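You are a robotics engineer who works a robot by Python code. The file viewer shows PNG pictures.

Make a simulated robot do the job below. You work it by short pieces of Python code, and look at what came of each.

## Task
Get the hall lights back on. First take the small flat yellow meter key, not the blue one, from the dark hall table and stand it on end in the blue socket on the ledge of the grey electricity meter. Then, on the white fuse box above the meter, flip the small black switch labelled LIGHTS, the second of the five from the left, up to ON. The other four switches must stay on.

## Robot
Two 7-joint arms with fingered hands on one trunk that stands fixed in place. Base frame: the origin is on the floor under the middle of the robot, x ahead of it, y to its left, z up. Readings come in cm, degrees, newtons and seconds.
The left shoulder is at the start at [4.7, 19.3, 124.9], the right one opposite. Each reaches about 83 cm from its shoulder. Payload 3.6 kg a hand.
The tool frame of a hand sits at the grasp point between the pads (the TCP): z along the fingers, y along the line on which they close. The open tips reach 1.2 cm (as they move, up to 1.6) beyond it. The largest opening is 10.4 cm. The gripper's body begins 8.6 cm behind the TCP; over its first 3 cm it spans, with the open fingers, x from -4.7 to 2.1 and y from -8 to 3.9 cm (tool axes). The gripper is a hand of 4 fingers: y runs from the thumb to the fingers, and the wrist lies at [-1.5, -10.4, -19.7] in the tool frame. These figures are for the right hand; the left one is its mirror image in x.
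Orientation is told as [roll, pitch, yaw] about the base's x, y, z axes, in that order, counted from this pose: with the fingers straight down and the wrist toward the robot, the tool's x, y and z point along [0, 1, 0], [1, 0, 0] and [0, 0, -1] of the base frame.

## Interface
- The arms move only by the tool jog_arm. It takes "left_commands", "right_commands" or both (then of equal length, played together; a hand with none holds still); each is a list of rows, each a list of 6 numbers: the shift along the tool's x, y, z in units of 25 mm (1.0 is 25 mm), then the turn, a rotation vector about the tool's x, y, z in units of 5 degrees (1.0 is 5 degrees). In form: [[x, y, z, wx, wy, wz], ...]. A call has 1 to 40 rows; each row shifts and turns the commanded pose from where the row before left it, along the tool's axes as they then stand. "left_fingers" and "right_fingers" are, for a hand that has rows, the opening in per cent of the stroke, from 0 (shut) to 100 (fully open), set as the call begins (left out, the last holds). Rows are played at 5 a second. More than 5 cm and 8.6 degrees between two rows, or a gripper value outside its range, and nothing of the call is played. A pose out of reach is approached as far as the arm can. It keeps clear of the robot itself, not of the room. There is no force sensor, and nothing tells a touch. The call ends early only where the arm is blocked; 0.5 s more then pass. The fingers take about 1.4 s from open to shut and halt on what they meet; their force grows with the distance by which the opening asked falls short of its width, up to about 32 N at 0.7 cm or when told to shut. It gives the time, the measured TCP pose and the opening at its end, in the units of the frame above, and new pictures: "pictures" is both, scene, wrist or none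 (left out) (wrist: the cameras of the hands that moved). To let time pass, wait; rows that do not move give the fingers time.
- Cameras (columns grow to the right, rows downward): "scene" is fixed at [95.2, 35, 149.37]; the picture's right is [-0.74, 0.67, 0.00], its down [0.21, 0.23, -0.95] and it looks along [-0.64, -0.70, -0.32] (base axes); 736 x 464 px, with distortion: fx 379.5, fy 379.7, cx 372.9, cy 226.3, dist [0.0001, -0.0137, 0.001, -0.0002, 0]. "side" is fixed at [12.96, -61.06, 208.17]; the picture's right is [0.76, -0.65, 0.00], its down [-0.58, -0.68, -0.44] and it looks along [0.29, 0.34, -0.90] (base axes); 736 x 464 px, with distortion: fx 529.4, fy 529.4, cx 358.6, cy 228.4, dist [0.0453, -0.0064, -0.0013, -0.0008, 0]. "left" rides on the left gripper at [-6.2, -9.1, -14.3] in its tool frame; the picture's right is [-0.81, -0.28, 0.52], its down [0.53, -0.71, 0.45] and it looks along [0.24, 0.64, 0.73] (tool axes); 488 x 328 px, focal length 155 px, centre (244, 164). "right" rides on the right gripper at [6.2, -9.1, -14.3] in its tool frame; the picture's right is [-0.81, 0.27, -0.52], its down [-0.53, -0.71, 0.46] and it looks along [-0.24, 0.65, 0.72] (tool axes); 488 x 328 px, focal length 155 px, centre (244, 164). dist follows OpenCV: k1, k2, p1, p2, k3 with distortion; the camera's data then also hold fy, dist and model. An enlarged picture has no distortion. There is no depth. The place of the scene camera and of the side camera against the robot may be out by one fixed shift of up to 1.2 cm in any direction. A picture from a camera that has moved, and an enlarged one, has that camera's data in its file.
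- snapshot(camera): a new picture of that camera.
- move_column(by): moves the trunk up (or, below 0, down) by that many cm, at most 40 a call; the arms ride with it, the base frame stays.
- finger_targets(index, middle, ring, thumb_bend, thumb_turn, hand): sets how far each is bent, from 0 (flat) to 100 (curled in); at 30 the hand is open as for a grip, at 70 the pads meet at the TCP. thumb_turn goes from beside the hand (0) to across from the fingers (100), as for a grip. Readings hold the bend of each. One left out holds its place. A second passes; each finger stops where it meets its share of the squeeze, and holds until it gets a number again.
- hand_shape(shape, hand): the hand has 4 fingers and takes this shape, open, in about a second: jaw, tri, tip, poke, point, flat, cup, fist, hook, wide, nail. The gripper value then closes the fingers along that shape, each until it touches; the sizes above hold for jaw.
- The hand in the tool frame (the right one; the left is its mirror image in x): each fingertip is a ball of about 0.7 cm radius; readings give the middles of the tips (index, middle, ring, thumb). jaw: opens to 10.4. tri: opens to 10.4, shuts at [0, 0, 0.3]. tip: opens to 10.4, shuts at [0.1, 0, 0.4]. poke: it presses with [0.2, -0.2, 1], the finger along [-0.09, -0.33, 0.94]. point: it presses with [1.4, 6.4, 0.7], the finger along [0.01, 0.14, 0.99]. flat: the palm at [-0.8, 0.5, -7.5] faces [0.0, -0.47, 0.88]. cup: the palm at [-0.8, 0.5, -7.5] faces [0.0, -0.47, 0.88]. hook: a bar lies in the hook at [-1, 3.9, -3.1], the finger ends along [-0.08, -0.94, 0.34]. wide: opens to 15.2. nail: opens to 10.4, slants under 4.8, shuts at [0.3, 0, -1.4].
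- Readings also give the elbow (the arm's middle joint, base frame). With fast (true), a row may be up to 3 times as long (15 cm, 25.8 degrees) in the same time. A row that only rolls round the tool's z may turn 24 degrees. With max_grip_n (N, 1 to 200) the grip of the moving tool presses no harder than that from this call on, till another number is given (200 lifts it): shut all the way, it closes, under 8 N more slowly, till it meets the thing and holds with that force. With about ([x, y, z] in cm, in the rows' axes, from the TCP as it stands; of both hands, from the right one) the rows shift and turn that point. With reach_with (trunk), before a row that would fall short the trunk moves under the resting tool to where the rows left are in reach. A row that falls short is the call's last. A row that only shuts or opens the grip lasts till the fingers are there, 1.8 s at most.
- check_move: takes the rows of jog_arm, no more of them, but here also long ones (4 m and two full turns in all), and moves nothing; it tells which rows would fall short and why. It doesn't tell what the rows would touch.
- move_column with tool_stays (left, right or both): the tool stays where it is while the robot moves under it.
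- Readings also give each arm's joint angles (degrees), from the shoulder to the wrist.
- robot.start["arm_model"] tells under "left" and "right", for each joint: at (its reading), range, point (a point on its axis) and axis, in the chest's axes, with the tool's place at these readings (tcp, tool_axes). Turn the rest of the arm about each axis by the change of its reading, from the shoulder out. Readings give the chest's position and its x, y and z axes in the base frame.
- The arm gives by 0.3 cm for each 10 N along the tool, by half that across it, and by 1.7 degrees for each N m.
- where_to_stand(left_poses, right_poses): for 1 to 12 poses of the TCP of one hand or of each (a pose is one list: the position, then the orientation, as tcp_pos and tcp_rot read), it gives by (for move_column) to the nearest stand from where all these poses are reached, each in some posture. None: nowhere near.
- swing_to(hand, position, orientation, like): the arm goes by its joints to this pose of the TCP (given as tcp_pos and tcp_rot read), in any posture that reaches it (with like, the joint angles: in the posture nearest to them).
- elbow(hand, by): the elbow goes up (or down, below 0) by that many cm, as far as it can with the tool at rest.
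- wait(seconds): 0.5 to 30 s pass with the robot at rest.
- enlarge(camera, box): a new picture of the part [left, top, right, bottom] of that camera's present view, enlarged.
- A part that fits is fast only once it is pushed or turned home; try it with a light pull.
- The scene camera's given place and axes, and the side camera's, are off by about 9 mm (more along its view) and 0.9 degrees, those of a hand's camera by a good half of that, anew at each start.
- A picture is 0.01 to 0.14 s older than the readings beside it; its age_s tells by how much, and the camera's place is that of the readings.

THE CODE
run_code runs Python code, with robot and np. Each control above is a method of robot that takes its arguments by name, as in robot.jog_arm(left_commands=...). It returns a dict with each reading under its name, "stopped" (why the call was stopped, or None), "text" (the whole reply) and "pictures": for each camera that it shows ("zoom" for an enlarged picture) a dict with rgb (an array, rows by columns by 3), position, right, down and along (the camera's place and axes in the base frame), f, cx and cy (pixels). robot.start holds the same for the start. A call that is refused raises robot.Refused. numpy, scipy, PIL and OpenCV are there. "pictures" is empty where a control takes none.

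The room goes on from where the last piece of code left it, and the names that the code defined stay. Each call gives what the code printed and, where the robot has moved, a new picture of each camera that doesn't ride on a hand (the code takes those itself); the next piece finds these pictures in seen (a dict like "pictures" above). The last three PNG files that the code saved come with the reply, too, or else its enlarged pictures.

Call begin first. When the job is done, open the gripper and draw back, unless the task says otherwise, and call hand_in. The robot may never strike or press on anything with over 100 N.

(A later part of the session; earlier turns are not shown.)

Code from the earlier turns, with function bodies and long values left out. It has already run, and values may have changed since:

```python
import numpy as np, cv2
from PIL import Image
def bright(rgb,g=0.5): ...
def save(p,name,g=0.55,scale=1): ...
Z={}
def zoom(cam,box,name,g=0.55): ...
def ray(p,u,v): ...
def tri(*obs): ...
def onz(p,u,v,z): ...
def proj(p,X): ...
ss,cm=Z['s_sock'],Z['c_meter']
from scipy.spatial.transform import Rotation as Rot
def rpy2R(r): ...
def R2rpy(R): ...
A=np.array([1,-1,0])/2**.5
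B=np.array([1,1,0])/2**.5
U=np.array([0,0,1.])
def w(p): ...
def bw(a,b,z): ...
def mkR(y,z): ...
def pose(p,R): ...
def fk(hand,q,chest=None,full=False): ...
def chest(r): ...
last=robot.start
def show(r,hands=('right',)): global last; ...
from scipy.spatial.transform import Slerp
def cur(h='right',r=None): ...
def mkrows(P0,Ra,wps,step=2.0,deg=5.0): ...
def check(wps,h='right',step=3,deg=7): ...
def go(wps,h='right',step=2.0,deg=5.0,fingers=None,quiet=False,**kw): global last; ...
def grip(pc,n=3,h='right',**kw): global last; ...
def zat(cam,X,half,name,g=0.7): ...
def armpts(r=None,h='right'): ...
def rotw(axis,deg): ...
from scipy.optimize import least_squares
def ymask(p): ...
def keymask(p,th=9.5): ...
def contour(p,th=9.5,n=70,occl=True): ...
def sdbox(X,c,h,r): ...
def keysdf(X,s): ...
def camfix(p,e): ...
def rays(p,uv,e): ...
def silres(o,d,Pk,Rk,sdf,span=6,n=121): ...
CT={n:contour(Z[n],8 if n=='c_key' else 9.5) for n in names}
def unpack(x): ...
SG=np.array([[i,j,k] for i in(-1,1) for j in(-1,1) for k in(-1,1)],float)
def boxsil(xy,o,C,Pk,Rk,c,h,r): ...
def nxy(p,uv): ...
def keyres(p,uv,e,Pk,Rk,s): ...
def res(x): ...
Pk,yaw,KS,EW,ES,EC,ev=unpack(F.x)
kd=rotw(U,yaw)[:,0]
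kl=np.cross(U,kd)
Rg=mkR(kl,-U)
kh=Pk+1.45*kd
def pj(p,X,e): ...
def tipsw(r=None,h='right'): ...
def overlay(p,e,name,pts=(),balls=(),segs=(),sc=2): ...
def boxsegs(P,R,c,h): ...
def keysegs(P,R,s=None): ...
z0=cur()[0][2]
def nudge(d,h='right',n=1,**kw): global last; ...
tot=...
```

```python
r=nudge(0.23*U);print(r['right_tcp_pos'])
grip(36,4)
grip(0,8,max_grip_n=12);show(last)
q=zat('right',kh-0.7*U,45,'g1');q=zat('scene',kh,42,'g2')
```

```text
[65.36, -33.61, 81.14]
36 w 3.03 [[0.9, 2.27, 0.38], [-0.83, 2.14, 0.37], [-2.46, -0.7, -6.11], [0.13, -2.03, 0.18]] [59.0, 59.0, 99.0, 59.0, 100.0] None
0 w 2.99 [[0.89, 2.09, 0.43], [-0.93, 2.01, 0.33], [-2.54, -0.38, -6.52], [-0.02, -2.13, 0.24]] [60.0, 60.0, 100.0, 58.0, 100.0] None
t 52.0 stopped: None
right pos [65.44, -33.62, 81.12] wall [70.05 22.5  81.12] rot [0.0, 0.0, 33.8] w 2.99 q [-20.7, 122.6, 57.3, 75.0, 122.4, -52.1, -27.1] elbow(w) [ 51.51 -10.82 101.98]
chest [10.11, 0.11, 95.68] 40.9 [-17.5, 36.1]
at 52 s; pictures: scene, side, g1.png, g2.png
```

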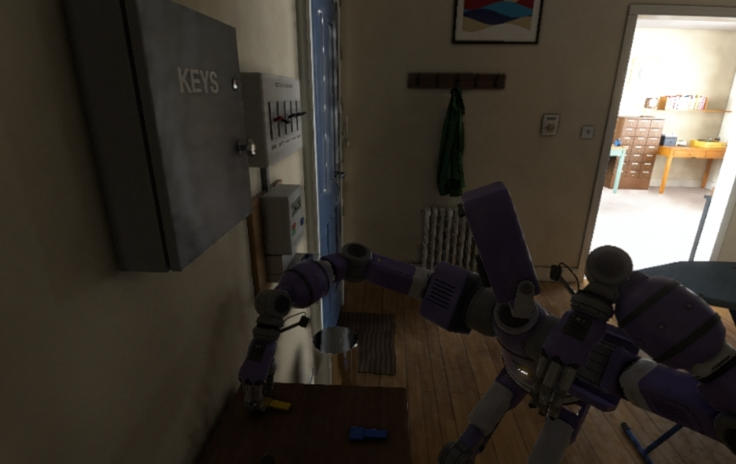

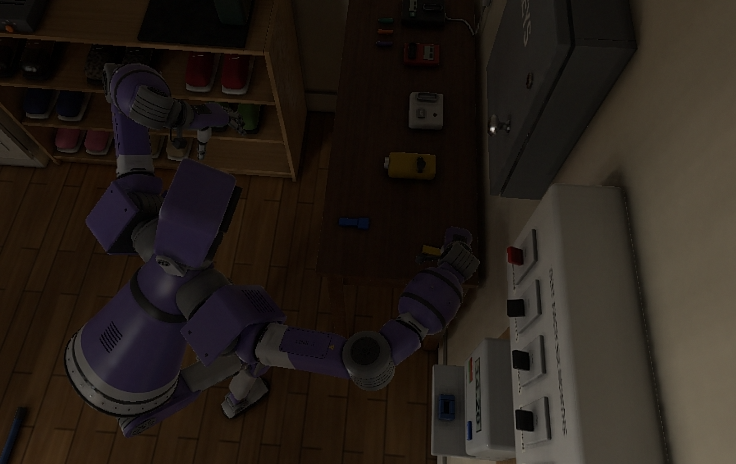

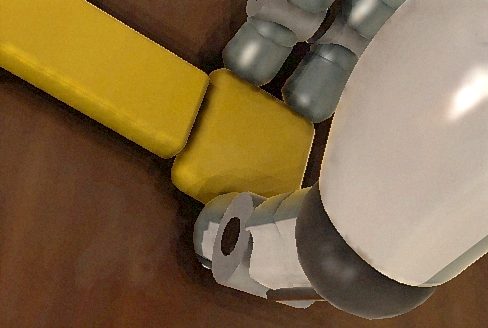

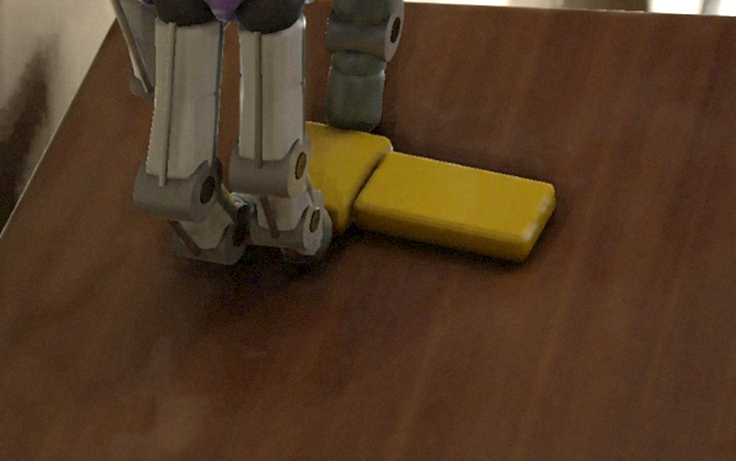

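```python
r=nudge(1.5*U,n=5);show(r);print(r['right_fingertips'])
P,R=cur()
q=zat('right',P+R@[1.8,0,.7],56,'g3');q=zat('scene',P,42,'g4')
```

```text
t 53.3 stopped: None
right pos [65.6, -33.66, 82.67] wall [70.19 22.58 82.67] rot [0.0, 0.0, 33.8] w 2.93 q [-19.3, 122.9, 57.6, 74.2, 122.7, -53.9, -26.9] elbow(w) [ 51.7  -10.88 102.5 ]
chest [10.11, 0.1, 95.68] 40.9 [-17.5, 36.1]
[[0.75, 2.05, 0.35], [-0.93, 2.01, 0.33], [-2.54, -0.38, -6.52], [-0.02, -2.13, 0.24]]
at 53 s; pictures: scene, side, g3.png, g4.png
```

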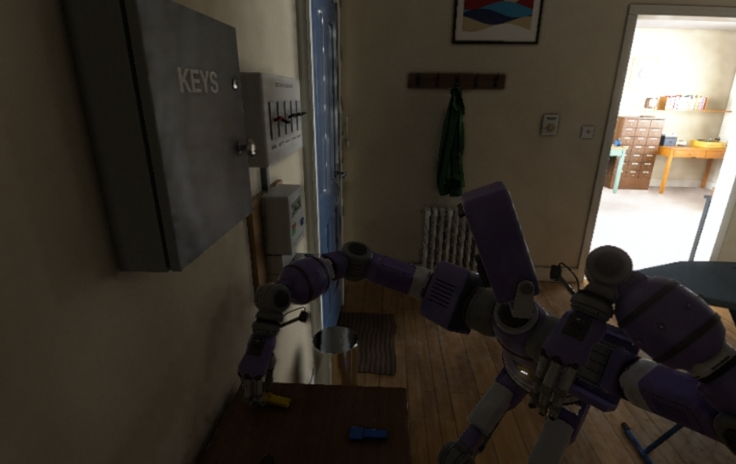

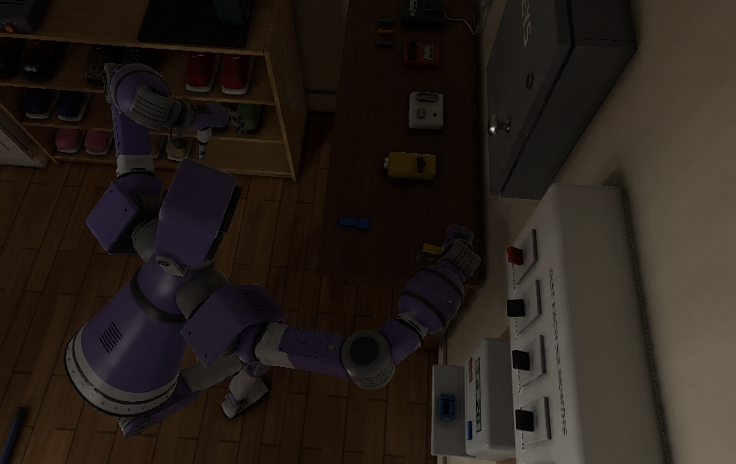

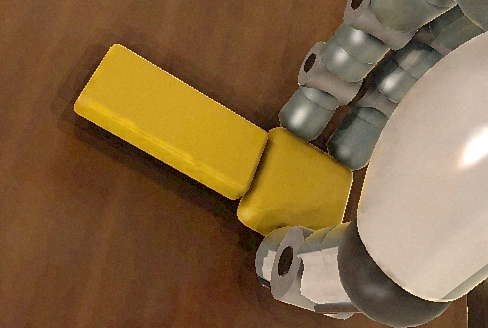

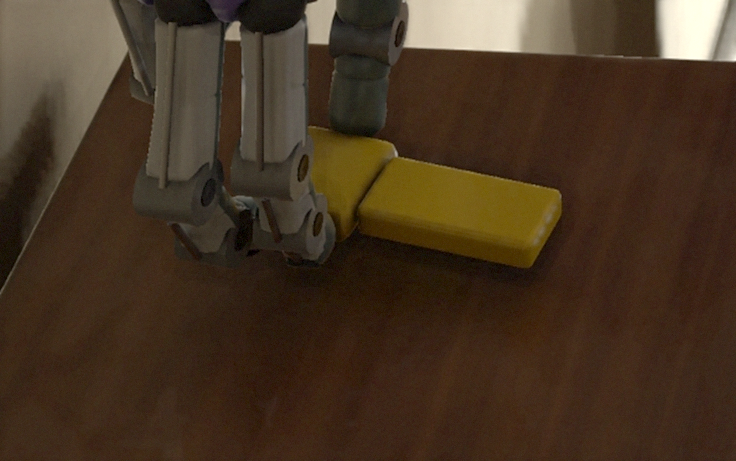

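```python
def fitkey(views,P0,Rk0,prior=(.3,3),s=None):
    s=KS if s is None else s
    def rs(x):
        Rk=Rk0@Rot.from_rotvec(np.radians(x[3:])).as_matrix()
        return np.concatenate([keyres(p,c,e,P0+x[:3],Rk,s)/0.06 for p,c,e in views]+[x[:3]/prior[0],x[3:]/prior[1]])
    F=least_squares(rs,np.zeros(6),loss='soft_l1');x=F.x
    return P0+x[:3],Rk0@Rot.from_rotvec(np.radians(x[3:])).as_matrix(),F.cost
KT0=np.array([[-1,0,0],[0,1,0],[0,0,-1]],float).T  # key axes in tool frame
KP=np.array([1.45,0,0.78]);KR=KT0.copy()
def inhand(name,update=False):
    global KP,KR
    P,R=cur();q=zat('right',P+R@[1.8,0,.7],56,name)
    c=contour(q,n=90)
    Pq,Rq,cost=fitkey([(q,c,EW)],P+R@KP,R@KR)
    kp=R.T@(Pq-P);kr=R.T@Rq
    print('in hand',kp,np.degrees(Rot.from_matrix(kr@KT0.T).as_rotvec()),'tip',kp+kr@[-KS[0],0,0],round(cost,1),len(c))
    overlay(q,EW,name,segs=keysegs(Pq,Rq))
    if update:KP,KR=kp,kr
inhand('h1')
last=robot.wait(seconds=8);print(last['right_fingertips'],last['right_grip_width'])
inhand('h2')
```

```text
in hand [ 1.57 -0.2   0.95] [-0.59 -0.59 -0.71] tip [ 6.63 -0.26  1.  ] 26.1 90
[[0.8, 2.07, 0.47], [-0.93, 2.01, 0.33], [-2.54, -0.38, -6.52], [-0.02, -2.13, 0.24]] 2.92
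in hand [ 1.56 -0.21  0.96] [-1.69 -0.2  -1.73] tip [ 6.62 -0.37  0.98] 26.1 90
at 61 s; pictures: scene, side, h1.png, h2.png
```

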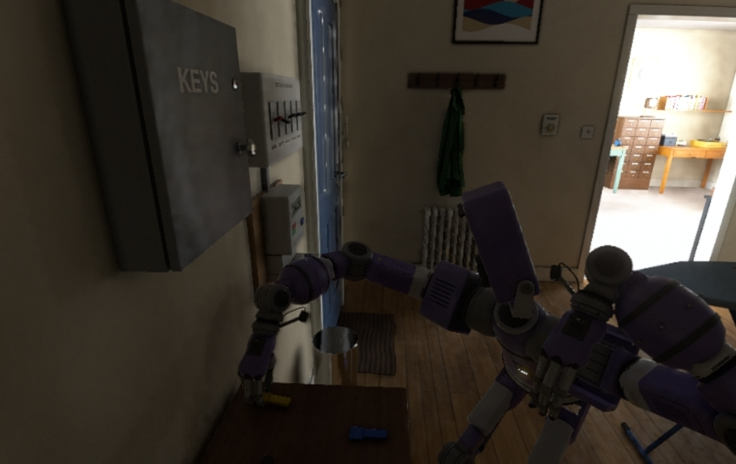

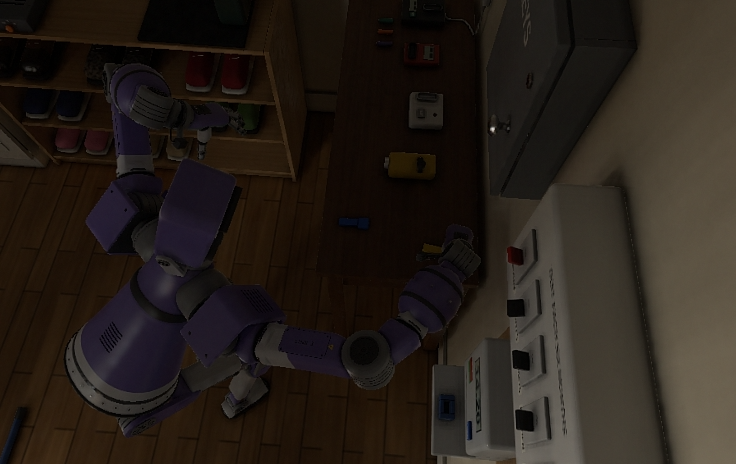

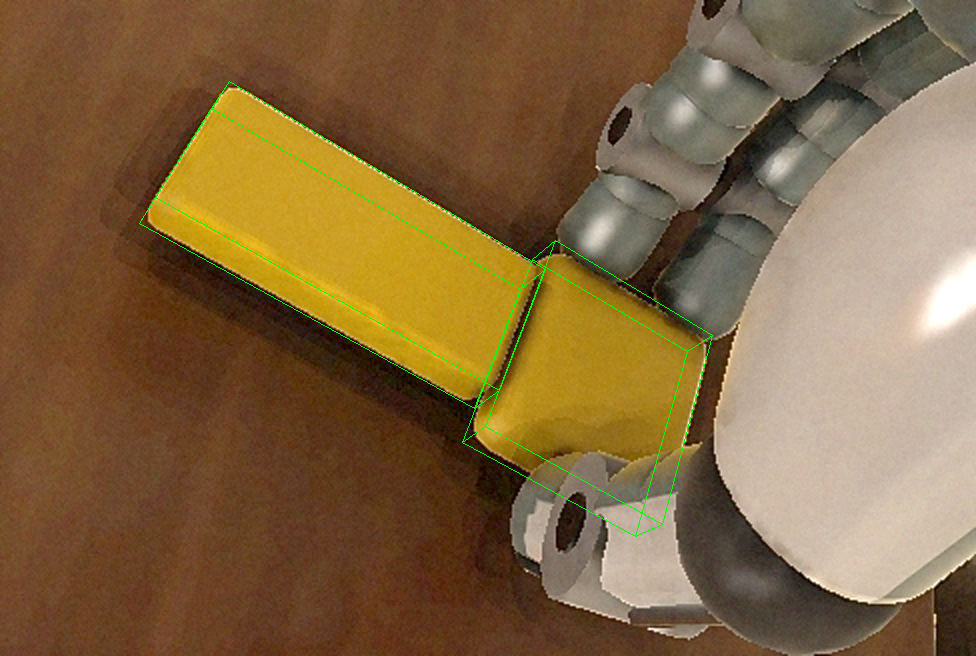

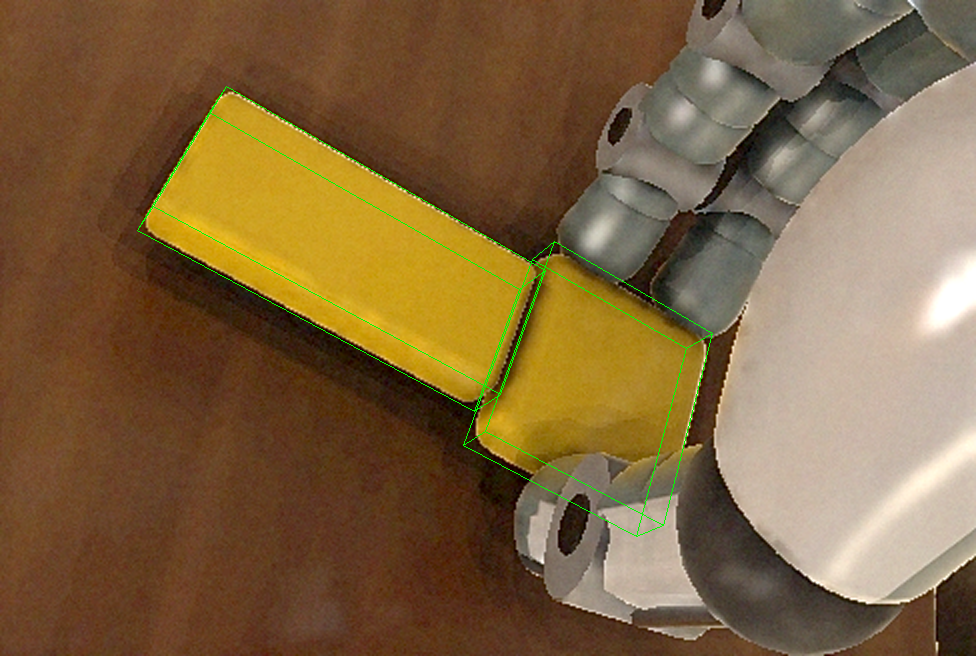

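```python
for i in range(3):
    last=robot.wait(seconds=8);print(last['right_fingertips'],last['right_grip_width'],last['right_bend'])
    inhand('h2')
```

```text
[[0.8, 2.07, 0.47], [-0.93, 2.01, 0.33], [-2.54, -0.38, -6.52], [0.0, -2.25, 0.23]] 2.93 [60.0, 60.0, 100.0, 58.0, 100.0]
in hand [ 1.59 -0.19  0.97] [-1.14 -0.95 -0.62] tip [ 6.65 -0.25  1.06] 30.2 90
[[0.86, 1.95, 0.4], [-0.93, 2.01, 0.33], [-2.54, -0.38, -6.52], [0.0, -2.25, 0.23]] 2.93 [60.0, 60.0, 100.0, 58.0, 100.0]
in hand [ 1.59 -0.19  0.97] [-1.75 -0.29 -0.73] tip [ 6.65 -0.26  1.  ] 26.9 90
[[0.78, 1.99, 0.39], [-0.86, 1.99, 0.29], [-2.54, -0.38, -6.52], [0.02, -2.23, 0.29]] 2.78 [60.0, 60.0, 100.0, 59.0, 100.0]
in hand [ 1.55 -0.21  1.  ] [-3.2  -0.11 -0.65] tip [ 6.62 -0.27  1.01] 24.0 90
at 85 s; pictures: scene, side, h2.png
```

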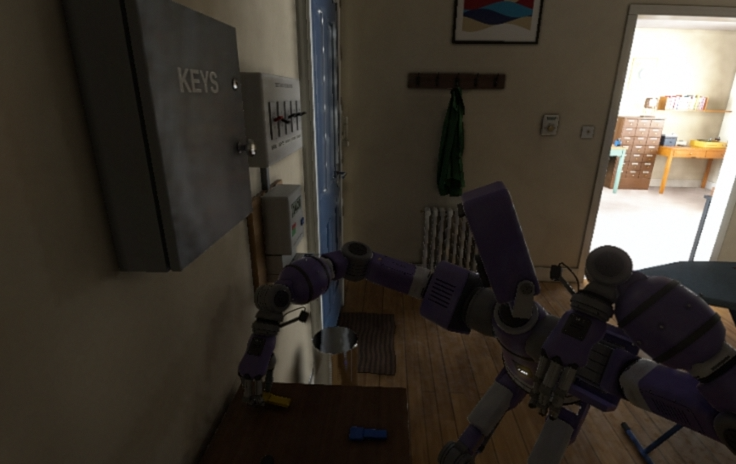

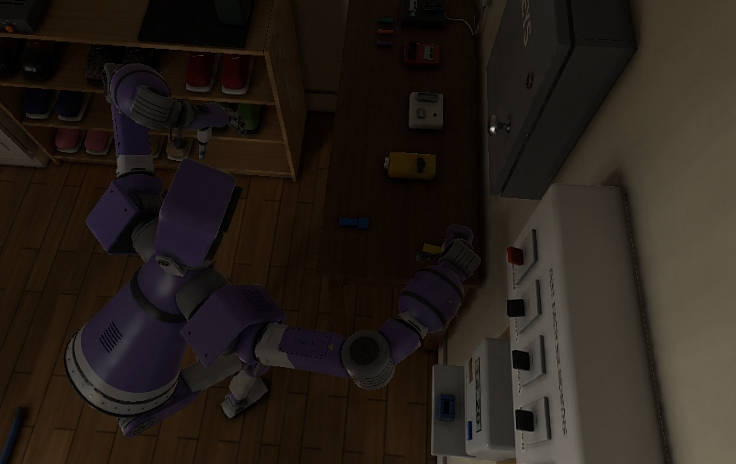

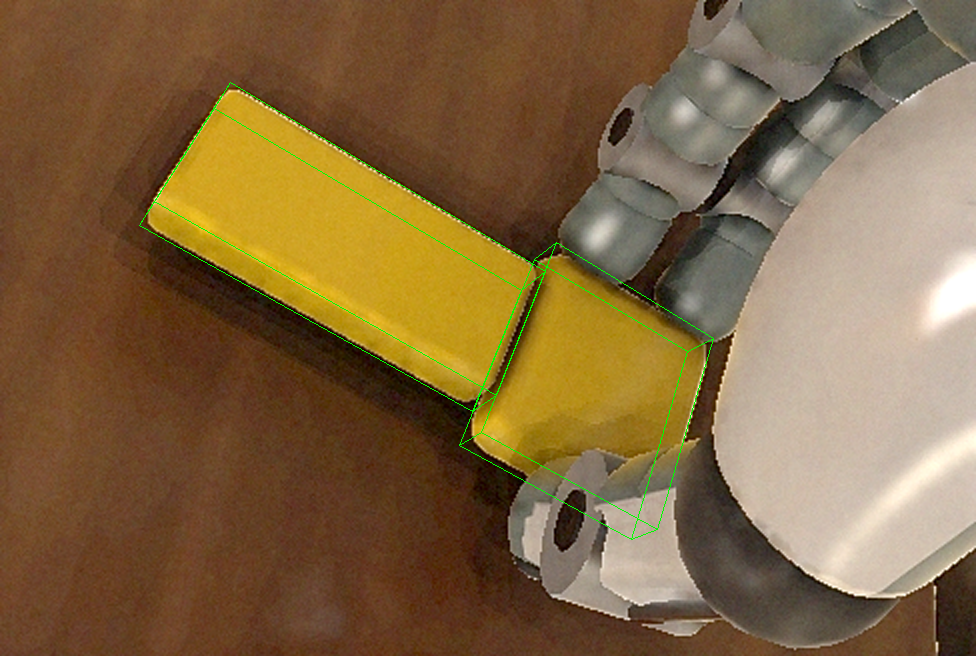

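```python
q=Z['g1'];P,R=q['tcp'];Pq,Rq,cost=fitkey([(q,contour(q,n=90),EW)],P+R@KP,R@KR)
print('at closing',R.T@(Pq-P),np.degrees(Rot.from_matrix(R.T@Rq@KT0.T).as_rotvec()))
r=nudge(-1.35*U,n=5);show(r)
inhand('h1')
grip(48,6);show(last)
inhand('h2')
```

```text
at closing [ 1.67 -0.04  0.78] [ 0.28 -0.54 -0.31]
t 86.6 stopped: None
right pos [65.54, -33.54, 81.14] wall [70.06 22.63 81.14] rot [-0.1, 0.1, 33.8] w 2.81 q [-20.6, 122.6, 57.2, 75.0, 122.4, -52.2, -27.1] elbow(w) [ 51.85 -11.07 101.98]
chest [10.12, 0.1, 95.68] 40.9 [-17.5, 36.1]
in hand [ 1.55 -0.19  0.95] [ 0.09 -0.56 -0.37] tip [ 6.61 -0.22  1.  ] 27.7 90
48 w 4.98 [[0.97, 3.11, 0.36], [-0.93, 3.24, 0.39], [-2.52, -0.71, -5.4], [-0.09, -3.28, 0.32]] [51.0, 51.0, 95.0, 51.0, 100.0] None
t 89.0 stopped: None
right pos [65.54, -33.55, 81.17] wall [70.07 22.62 81.17] rot [-0.1, 0.1, 33.8] w 4.98 q [-20.6, 122.6, 57.3, 74.9, 122.4, -52.2, -27.1] elbow(w) [ 51.85 -11.07 101.98]
chest [10.11, 0.1, 95.68] 40.9 [-17.5, 36.1]
in hand [ 1.56 -0.24  0.93] [ 0.74  0.04 -0.91] tip [ 6.62 -0.32  0.92] 10.1 90
at 89 s; pictures: scene, side, h1.png, h2.png
```

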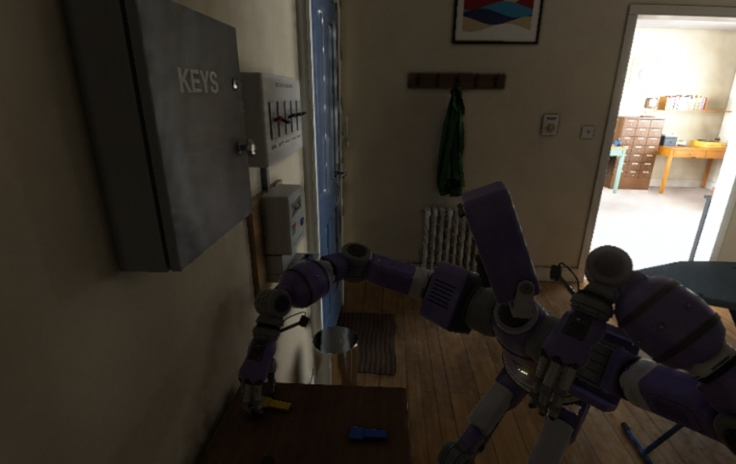

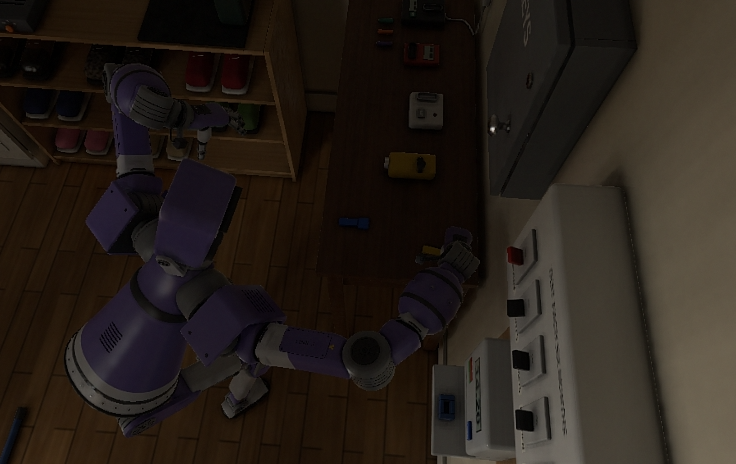

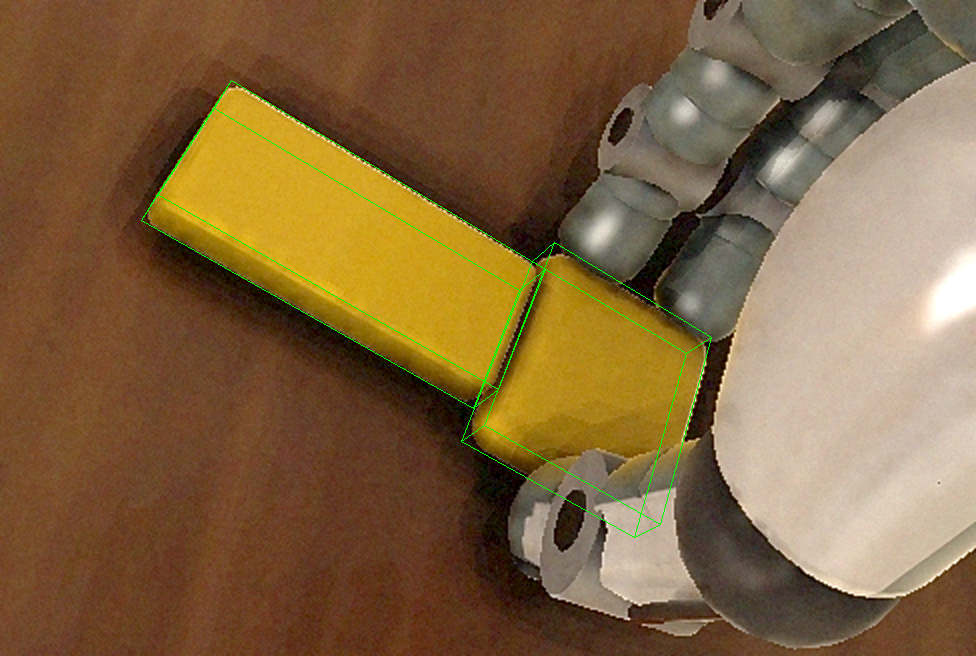

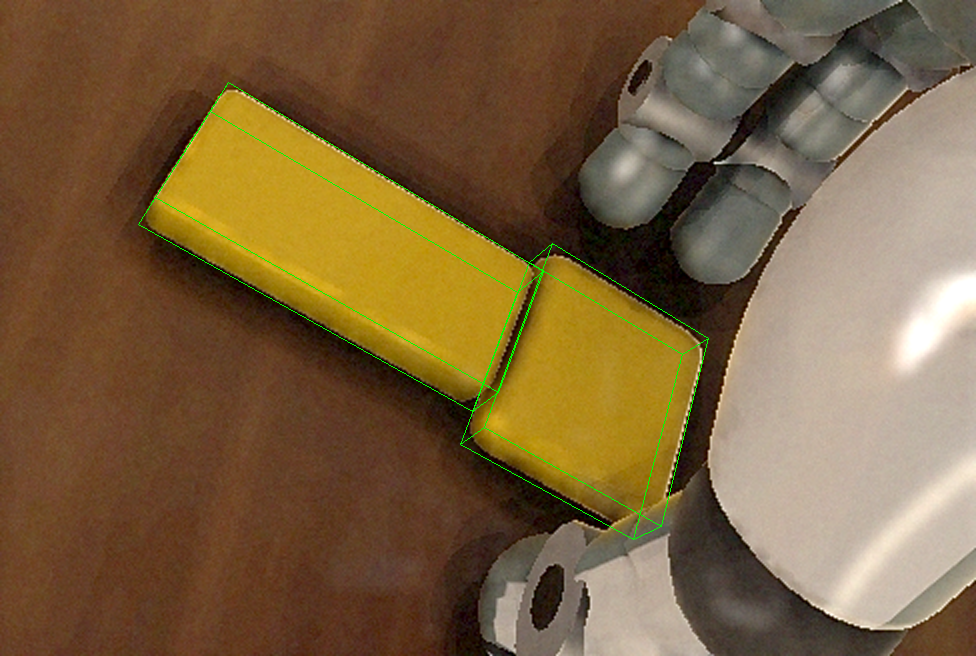

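```python
r=nudge(5*U,n=4)
Ri=mkR(B,A)
Rmid=Slerp([0,1],Rot.from_matrix([Rg,Ri]))([.5]).as_matrix()[0]
path=[(bw(66,21,92),Rg),(bw(58,5,103),Rmid),(bw(58,-18,109),Ri),(bw(68,-18,109),Ri),(bw(68,-18,103),Ri)]
check(path)
```

```text
24 every row is in reach
right fingertips at the last pose, as now bent (base frame): [[38.0, -59.0, 102.3], [38.1, -58.9, 104.1], [31.1, -57.5, 105.8], [33.4, -63.5, 103.3]]
at 90 s; pictures: scene, side
```

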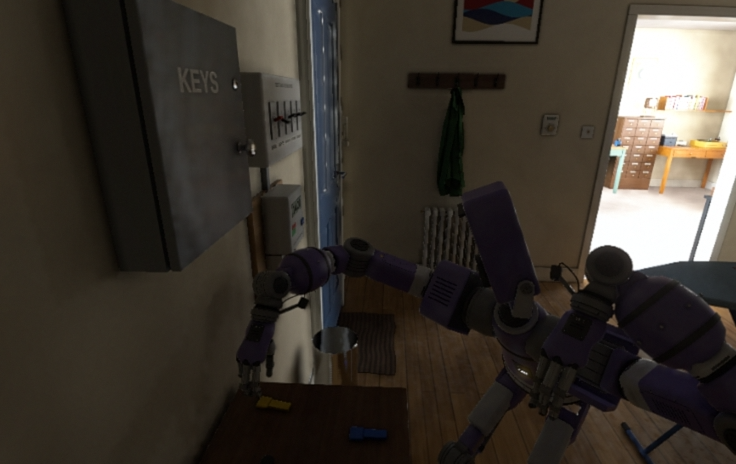

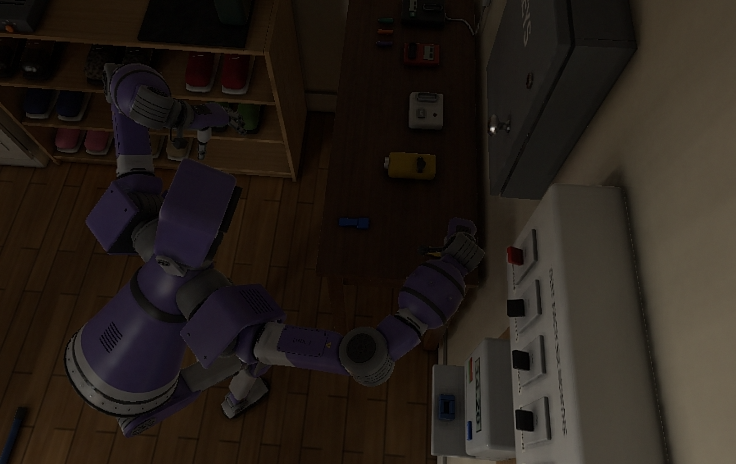

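```python
go(path[:2]);armpts()
go(path[2:3]);armpts()
p=robot.snapshot(camera='right')['pictures']['right'];save(p,'r.png',0.7,2)
def tri2(*obs):
    Am=np.zeros((3,3));b=np.zeros(3);R=[]
    for p,e,u,v in obs:
        o,d=rays(p,np.array([[u,v]],float),e);d=d[0];M=np.eye(3)-np.outer(d,d);Am+=M;b+=M@o;R.append((o,M))
    X=np.linalg.solve(Am,b)
    return X,[round(float(np.linalg.norm(M@(X-o))),2) for o,M in R]
SK,e_=tri2((ss,ES,347,243),(cm,EC,443,315));print(SK,w(SK),e_)
q=zat('right',SK,42,'t1')
```

```text
t 93.8 stopped: None
right pos [44.71, -37.68, 103.07] wall [ 58.26   4.97 103.07] rot [-44.9, -2.4, 39.5] w 4.94 q [32.2, 92.5, 62.9, 126.1, 87.4, -88.3, -17.1] elbow(w) [ 45.18 -26.23  97.94]
chest [10.13, 0.1, 95.68] 40.9 [-17.5, 36.1]
  err [ 0.16 -0.2   0.07] [ 0.18 -0.07 -0.11]
arm pts wall frame [[21.8, -5.3, 94.4], [45.1, -25.9, 98.1], [46.4, -19.7, 105.4], [44.3, -4.7, 117.7]]
t 96.6 stopped: None
right pos [28.25, -53.73, 109.15] wall [ 57.97 -18.02 109.15] rot [-89.9, 0.2, 45.6] w 4.94 q [47.0, 62.6, 96.0, 125.1, 86.7, -102.1, -83.7] elbow(w) [ 42.89 -25.29  82.23]
chest [10.16, 0.0, 95.48] 41.0 [-17.5, 36.1]
  err [-0.03  0.01  0.15] [-0.07  0.21  0.6 ]
arm pts wall frame [[21.9, -5.4, 94.2], [43.1, -25.2, 82.4], [42.8, -27.8, 91.7], [38.3, -28.5, 110.8]]
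[ 34.7  -60.59 100.44] [ 67.38 -18.3  100.44] [0.24, 0.24]
at 97 s; pictures: scene, side, r.png, t1.png
```

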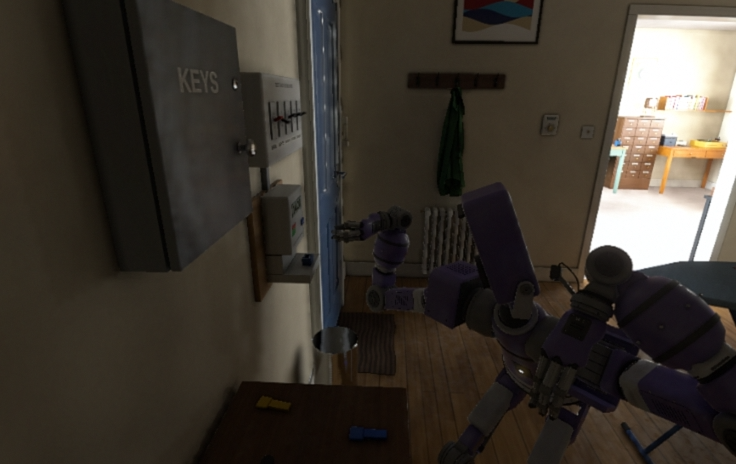

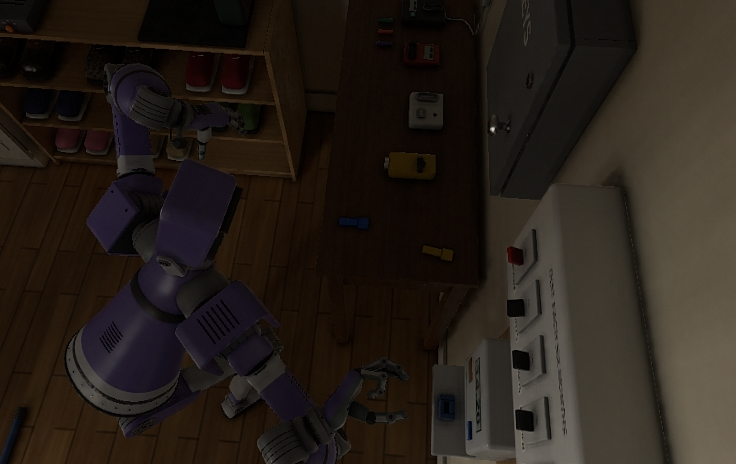

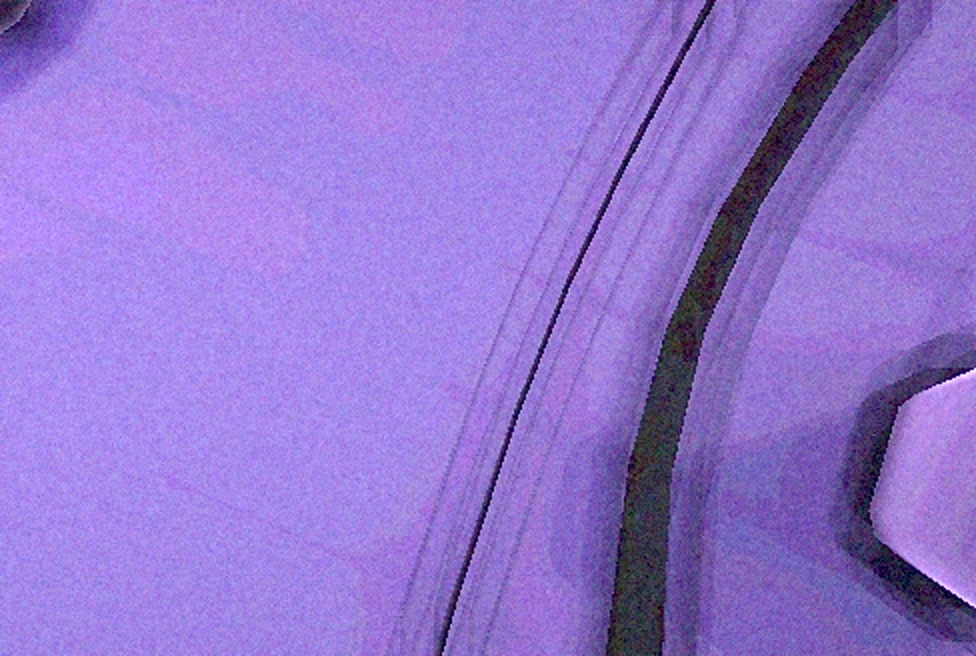

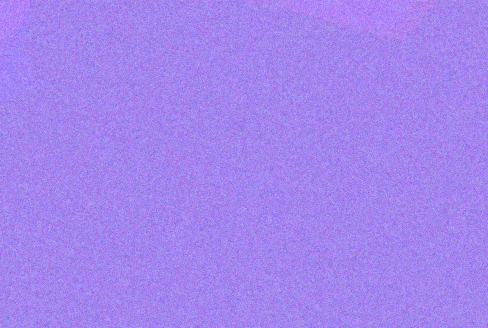

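```python
r=robot.elbow(hand='right',by=16);show(r);armpts()
p=robot.snapshot(camera='right')['pictures']['right'];save(p,'r.png',0.7,2)
```

```text
t 99.5 stopped: None
right pos [28.25, -53.75, 109.2] wall [ 57.98 -18.03 109.2 ] rot [-90.2, 0.2, 45.2] w 4.94 q [-54.1, 23.9, 124.3, 125.8, 150.9, -27.7, -123.9] elbow(w) [ 12.8  -35.34  98.45]
chest [10.07, -0.03, 95.88] 40.8 [-17.5, 36.1]
arm pts wall frame [[21.8, -5.4, 94.6], [13.0, -35.3, 98.6], [21.5, -34.9, 103.2], [38.3, -28.4, 110.8]]
at 99 s; pictures: scene, side, r.png
```

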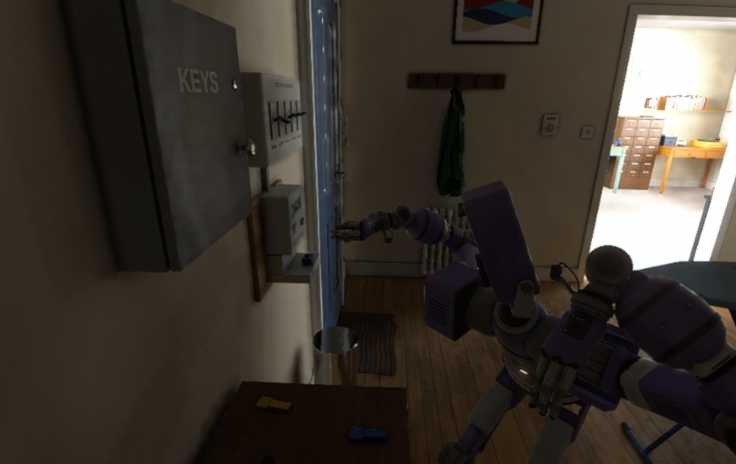

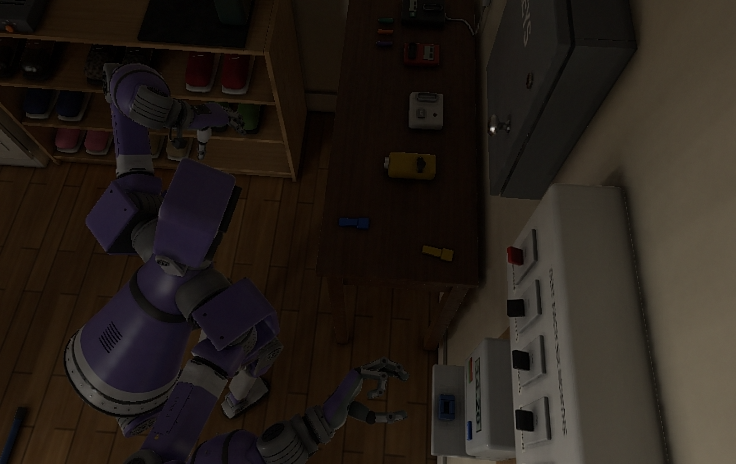

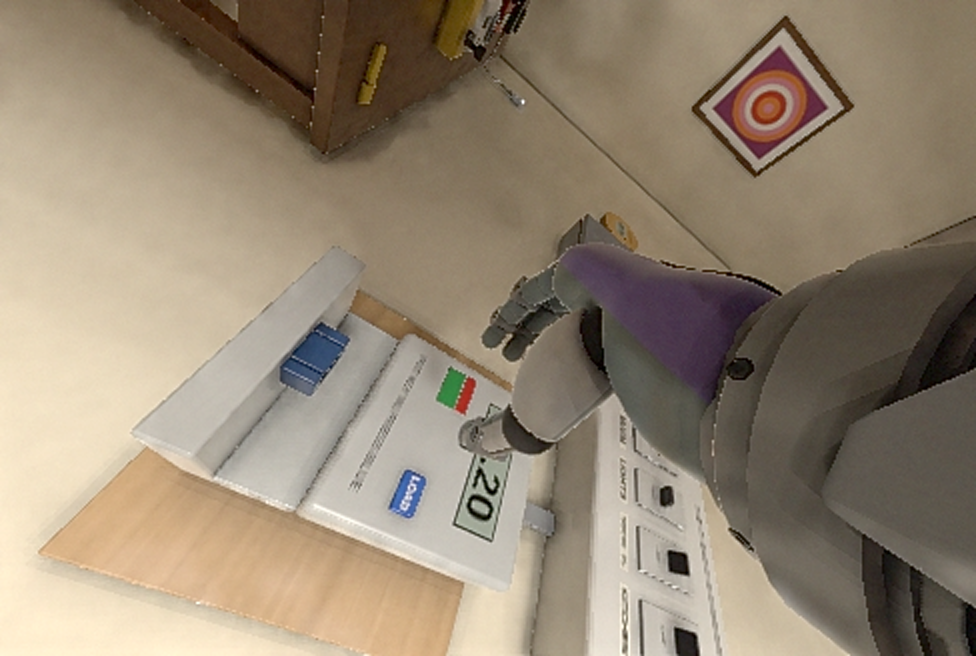

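```python
q=zat('right',SK,32,'t1')
go([(bw(62,-18,119),Ri)]);armpts()
q=zat('right',SK,36,'t2')
go([(bw(62,-9,116),Ri)]);armpts()
q=zat('right',SK,42,'t3')
go([(bw(63,-15,111),rotw(B,35)@Ri)]);armpts();print(cur()[1][:,2])
q=zat('right',SK,34,'t4')
go([(bw(63,-18,107),Ri)]);armpts()
q=zat('right',SK,34,'t5')
Image.fromarray(np.vstack([np.hstack([bright(Z[n]['rgb'],.7) for n in r_]) for r_ in (['t1','t2','t3'],['t4','t5','t5'])])).save('m.png')
```

```text
t 101.1 stopped: None
right pos [31.31, -56.42, 119.03] wall [ 62.03 -17.76 119.03] rot [-90.1, 0.2, 45.3] w 4.94 q [-60.7, 41.5, 143.7, 107.2, 132.0, -40.4, -101.7] elbow(w) [ 22.12 -35.98 101.32]
chest [10.12, -0.03, 95.86] 40.8 [-17.5, 36.1]
  err [0.2  0.15 0.03] [-0.21  0.07  0.3 ]
arm pts wall frame [[21.9, -5.4, 94.6], [22.3, -36.0, 101.3], [29.1, -35.4, 108.2], [42.5, -28.3, 120.6]]
t 102.6 stopped: None
right pos [37.35, -50.17, 116.01] wall [ 61.89  -9.07 116.01] rot [-89.7, -0.3, 44.9] w 4.94 q [-60.1, 47.9, 145.1, 122.6, 102.8, -35.3, -70.1] elbow(w) [ 26.06 -36.17 100.62]
chest [10.06, 0.11, 95.85] 40.9 [-17.5, 36.1]
  err [-0.13  0.03  0.01] [ 0.42 -0.   -0.1 ]
arm pts wall frame [[21.7, -5.4, 94.5], [25.5, -35.9, 100.6], [31.7, -32.1, 107.1], [42.2, -19.5, 117.7]]
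t 104.5 stopped: None
right pos [33.9, -55.37, 110.96] wall [ 63.12 -15.18 110.96] rot [-55.0, 0.3, 44.9] w 4.94 q [-32.4, 81.8, 147.8, 97.1, 95.2, -101.4, -63.8] elbow(w) [ 41.39 -29.85  95.63]
chest [10.14, -0.07, 95.54] 41.0 [-17.5, 36.1]
  err [-0.04 -0.22 -0.04] [-0.21  0.21 -0.1 ]
arm pts wall frame [[21.9, -5.4, 94.2], [41.4, -29.9, 95.8], [44.8, -30.0, 104.8], [48.0, -25.5, 123.6]]
[ 0.58 -0.58 -0.57]
t 106.5 stopped: None
right pos [32.01, -57.12, 106.96] wall [ 63.02 -17.76 106.96] rot [-90.0, 0.2, 45.1] w 4.94 q [-5.1, 51.0, 112.4, 121.6, 97.6, -62.7, -91.8] elbow(w) [ 30.69 -33.62  83.07]
chest [9.98, 0.03, 95.7] 40.9 [-17.5, 36.1]
  err [ 0.19  0.16 -0.04] [-0.14  0.14  0.1 ]
arm pts wall frame [[21.7, -5.5, 94.4], [30.6, -33.3, 83.0], [35.6, -33.4, 91.3], [43.1, -28.4, 108.7]]
at 106 s; pictures: scene, side, t4.png, t5.png, m.png
```

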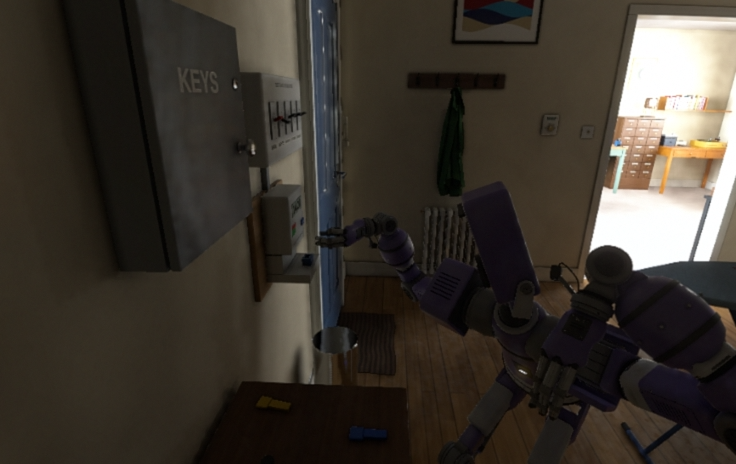

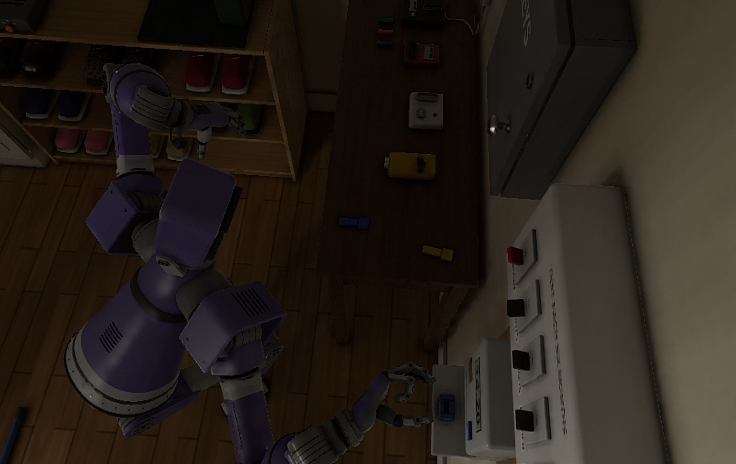

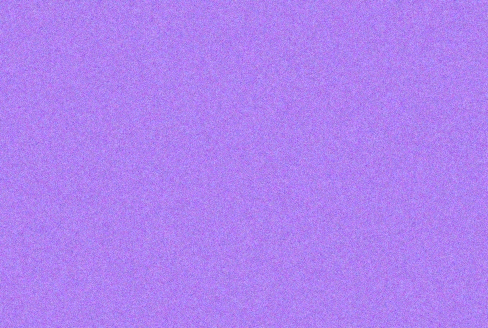

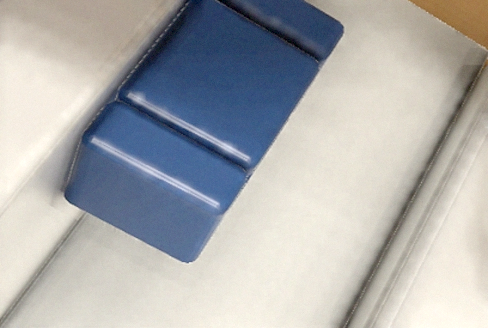

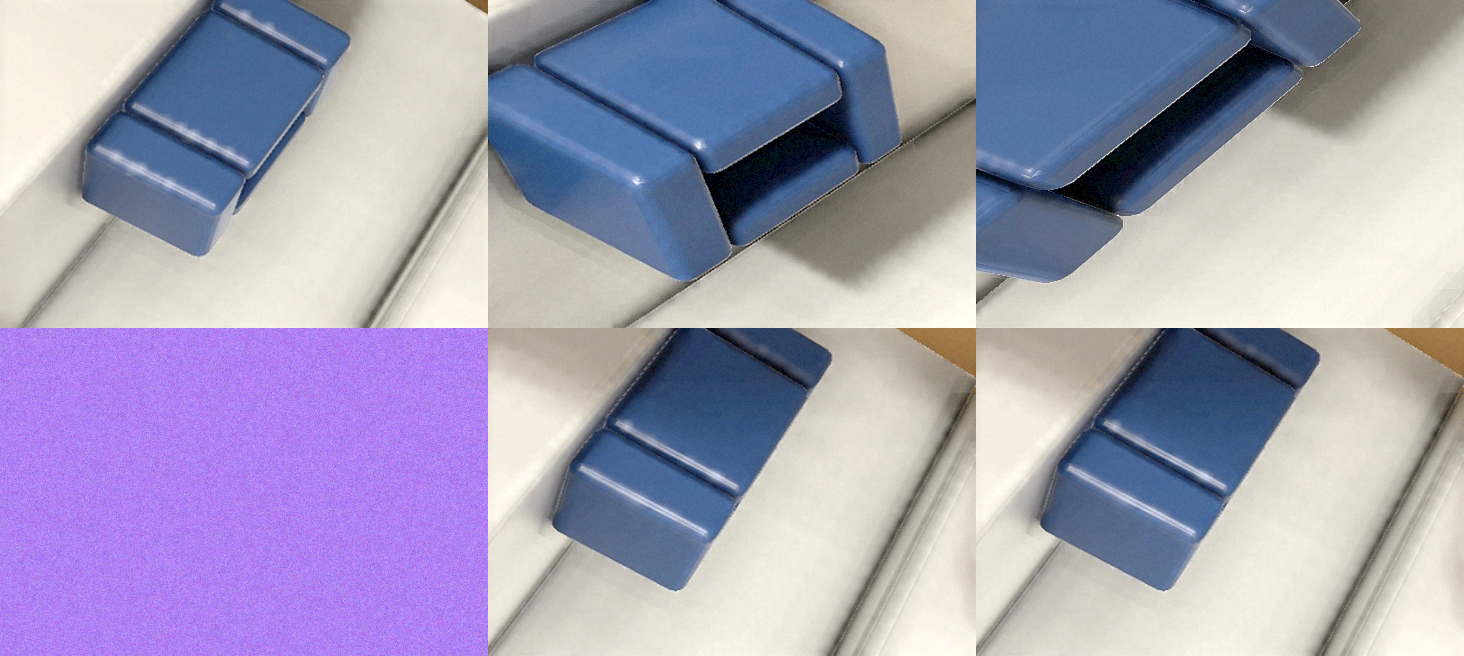

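```python
q=zat('right',SK-1.2*U,46,'t6')
def zbox(cam,box,name,g=.7):
    q=robot.enlarge(camera=cam,box=box)['pictures']['zoom'];q['tcp']=cur();q['tips']=tipsw();Z[name]=q;save(q,name+'.png',g);return q
zbox('side',[385,365,485,430],'t7');zbox('scene',[280,222,360,275],'t8')
def bluemask(p):
    r,g,b=ymask(p)
    m=((b>1.35*r+1.5)&(b>1.08*g)).astype(np.uint8)
    m=cv2.morphologyEx(m,cv2.MORPH_OPEN,np.ones((3,3),np.uint8))
    return cv2.morphologyEx(m,cv2.MORPH_CLOSE,np.ones((9,9),np.uint8))
def bcont(p,e,n=70):
    m=bluemask(p);uv,z=pj(p,SK-1.2*U,e)
    roi=np.zeros_like(m);cv2.circle(roi,(int(uv[0,0]),int(uv[0,1])),int(3.6*p['f']/z[0]*(1.0 if z[0]>50 else 1.6)),1,-1);m=m*roi
    cs,_=cv2.findContours(m,cv2.RETR_EXTERNAL,cv2.CHAIN_APPROX_NONE)
    c=np.vstack([x[:,0] for x in cs if cv2.contourArea(x)>300])
    hull=cv2.convexHull(c);H,Wd=m.shape
    c=np.array([q for q in c if cv2.pointPolygonTest(hull,(float(q[0]),float(q[1])),True)<1.2 and 2<q[0]<Wd-3 and 2<q[1]<H-3])
    return c[np.linspace(0,len(c)-1,min(n,len(c))).astype(int)].astype(float)
sn=['t1','t2','t3','t5','t6','s_sock','t8'];eS=lambda n:ES if n in('s_sock','t7') else EC if n in ('t8','c_meter') else EW
ims=[]
for n in sn:
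    CT[n]=bcont(Z[n],eS(n));im=bright(Z[n]['rgb'],.7).copy()
    for u,v in CT[n]:cv2.circle(im,(int(u),int(v)),2,(255,0,0),-1)
    ims.append(cv2.resize(im,(488,328)))
ims+=[ims[0]*0]*2
Image.fromarray(np.vstack([np.hstack(ims[i:i+3]) for i in range(0,9,3)])).save('m.png')
overlay(Z['t7'],ES,'o1',balls=tipsw());overlay(Z['t8'],EC,'o2',balls=tipsw())
```

```text
at 106 s; pictures: m.png, o1.png, o2.png
```

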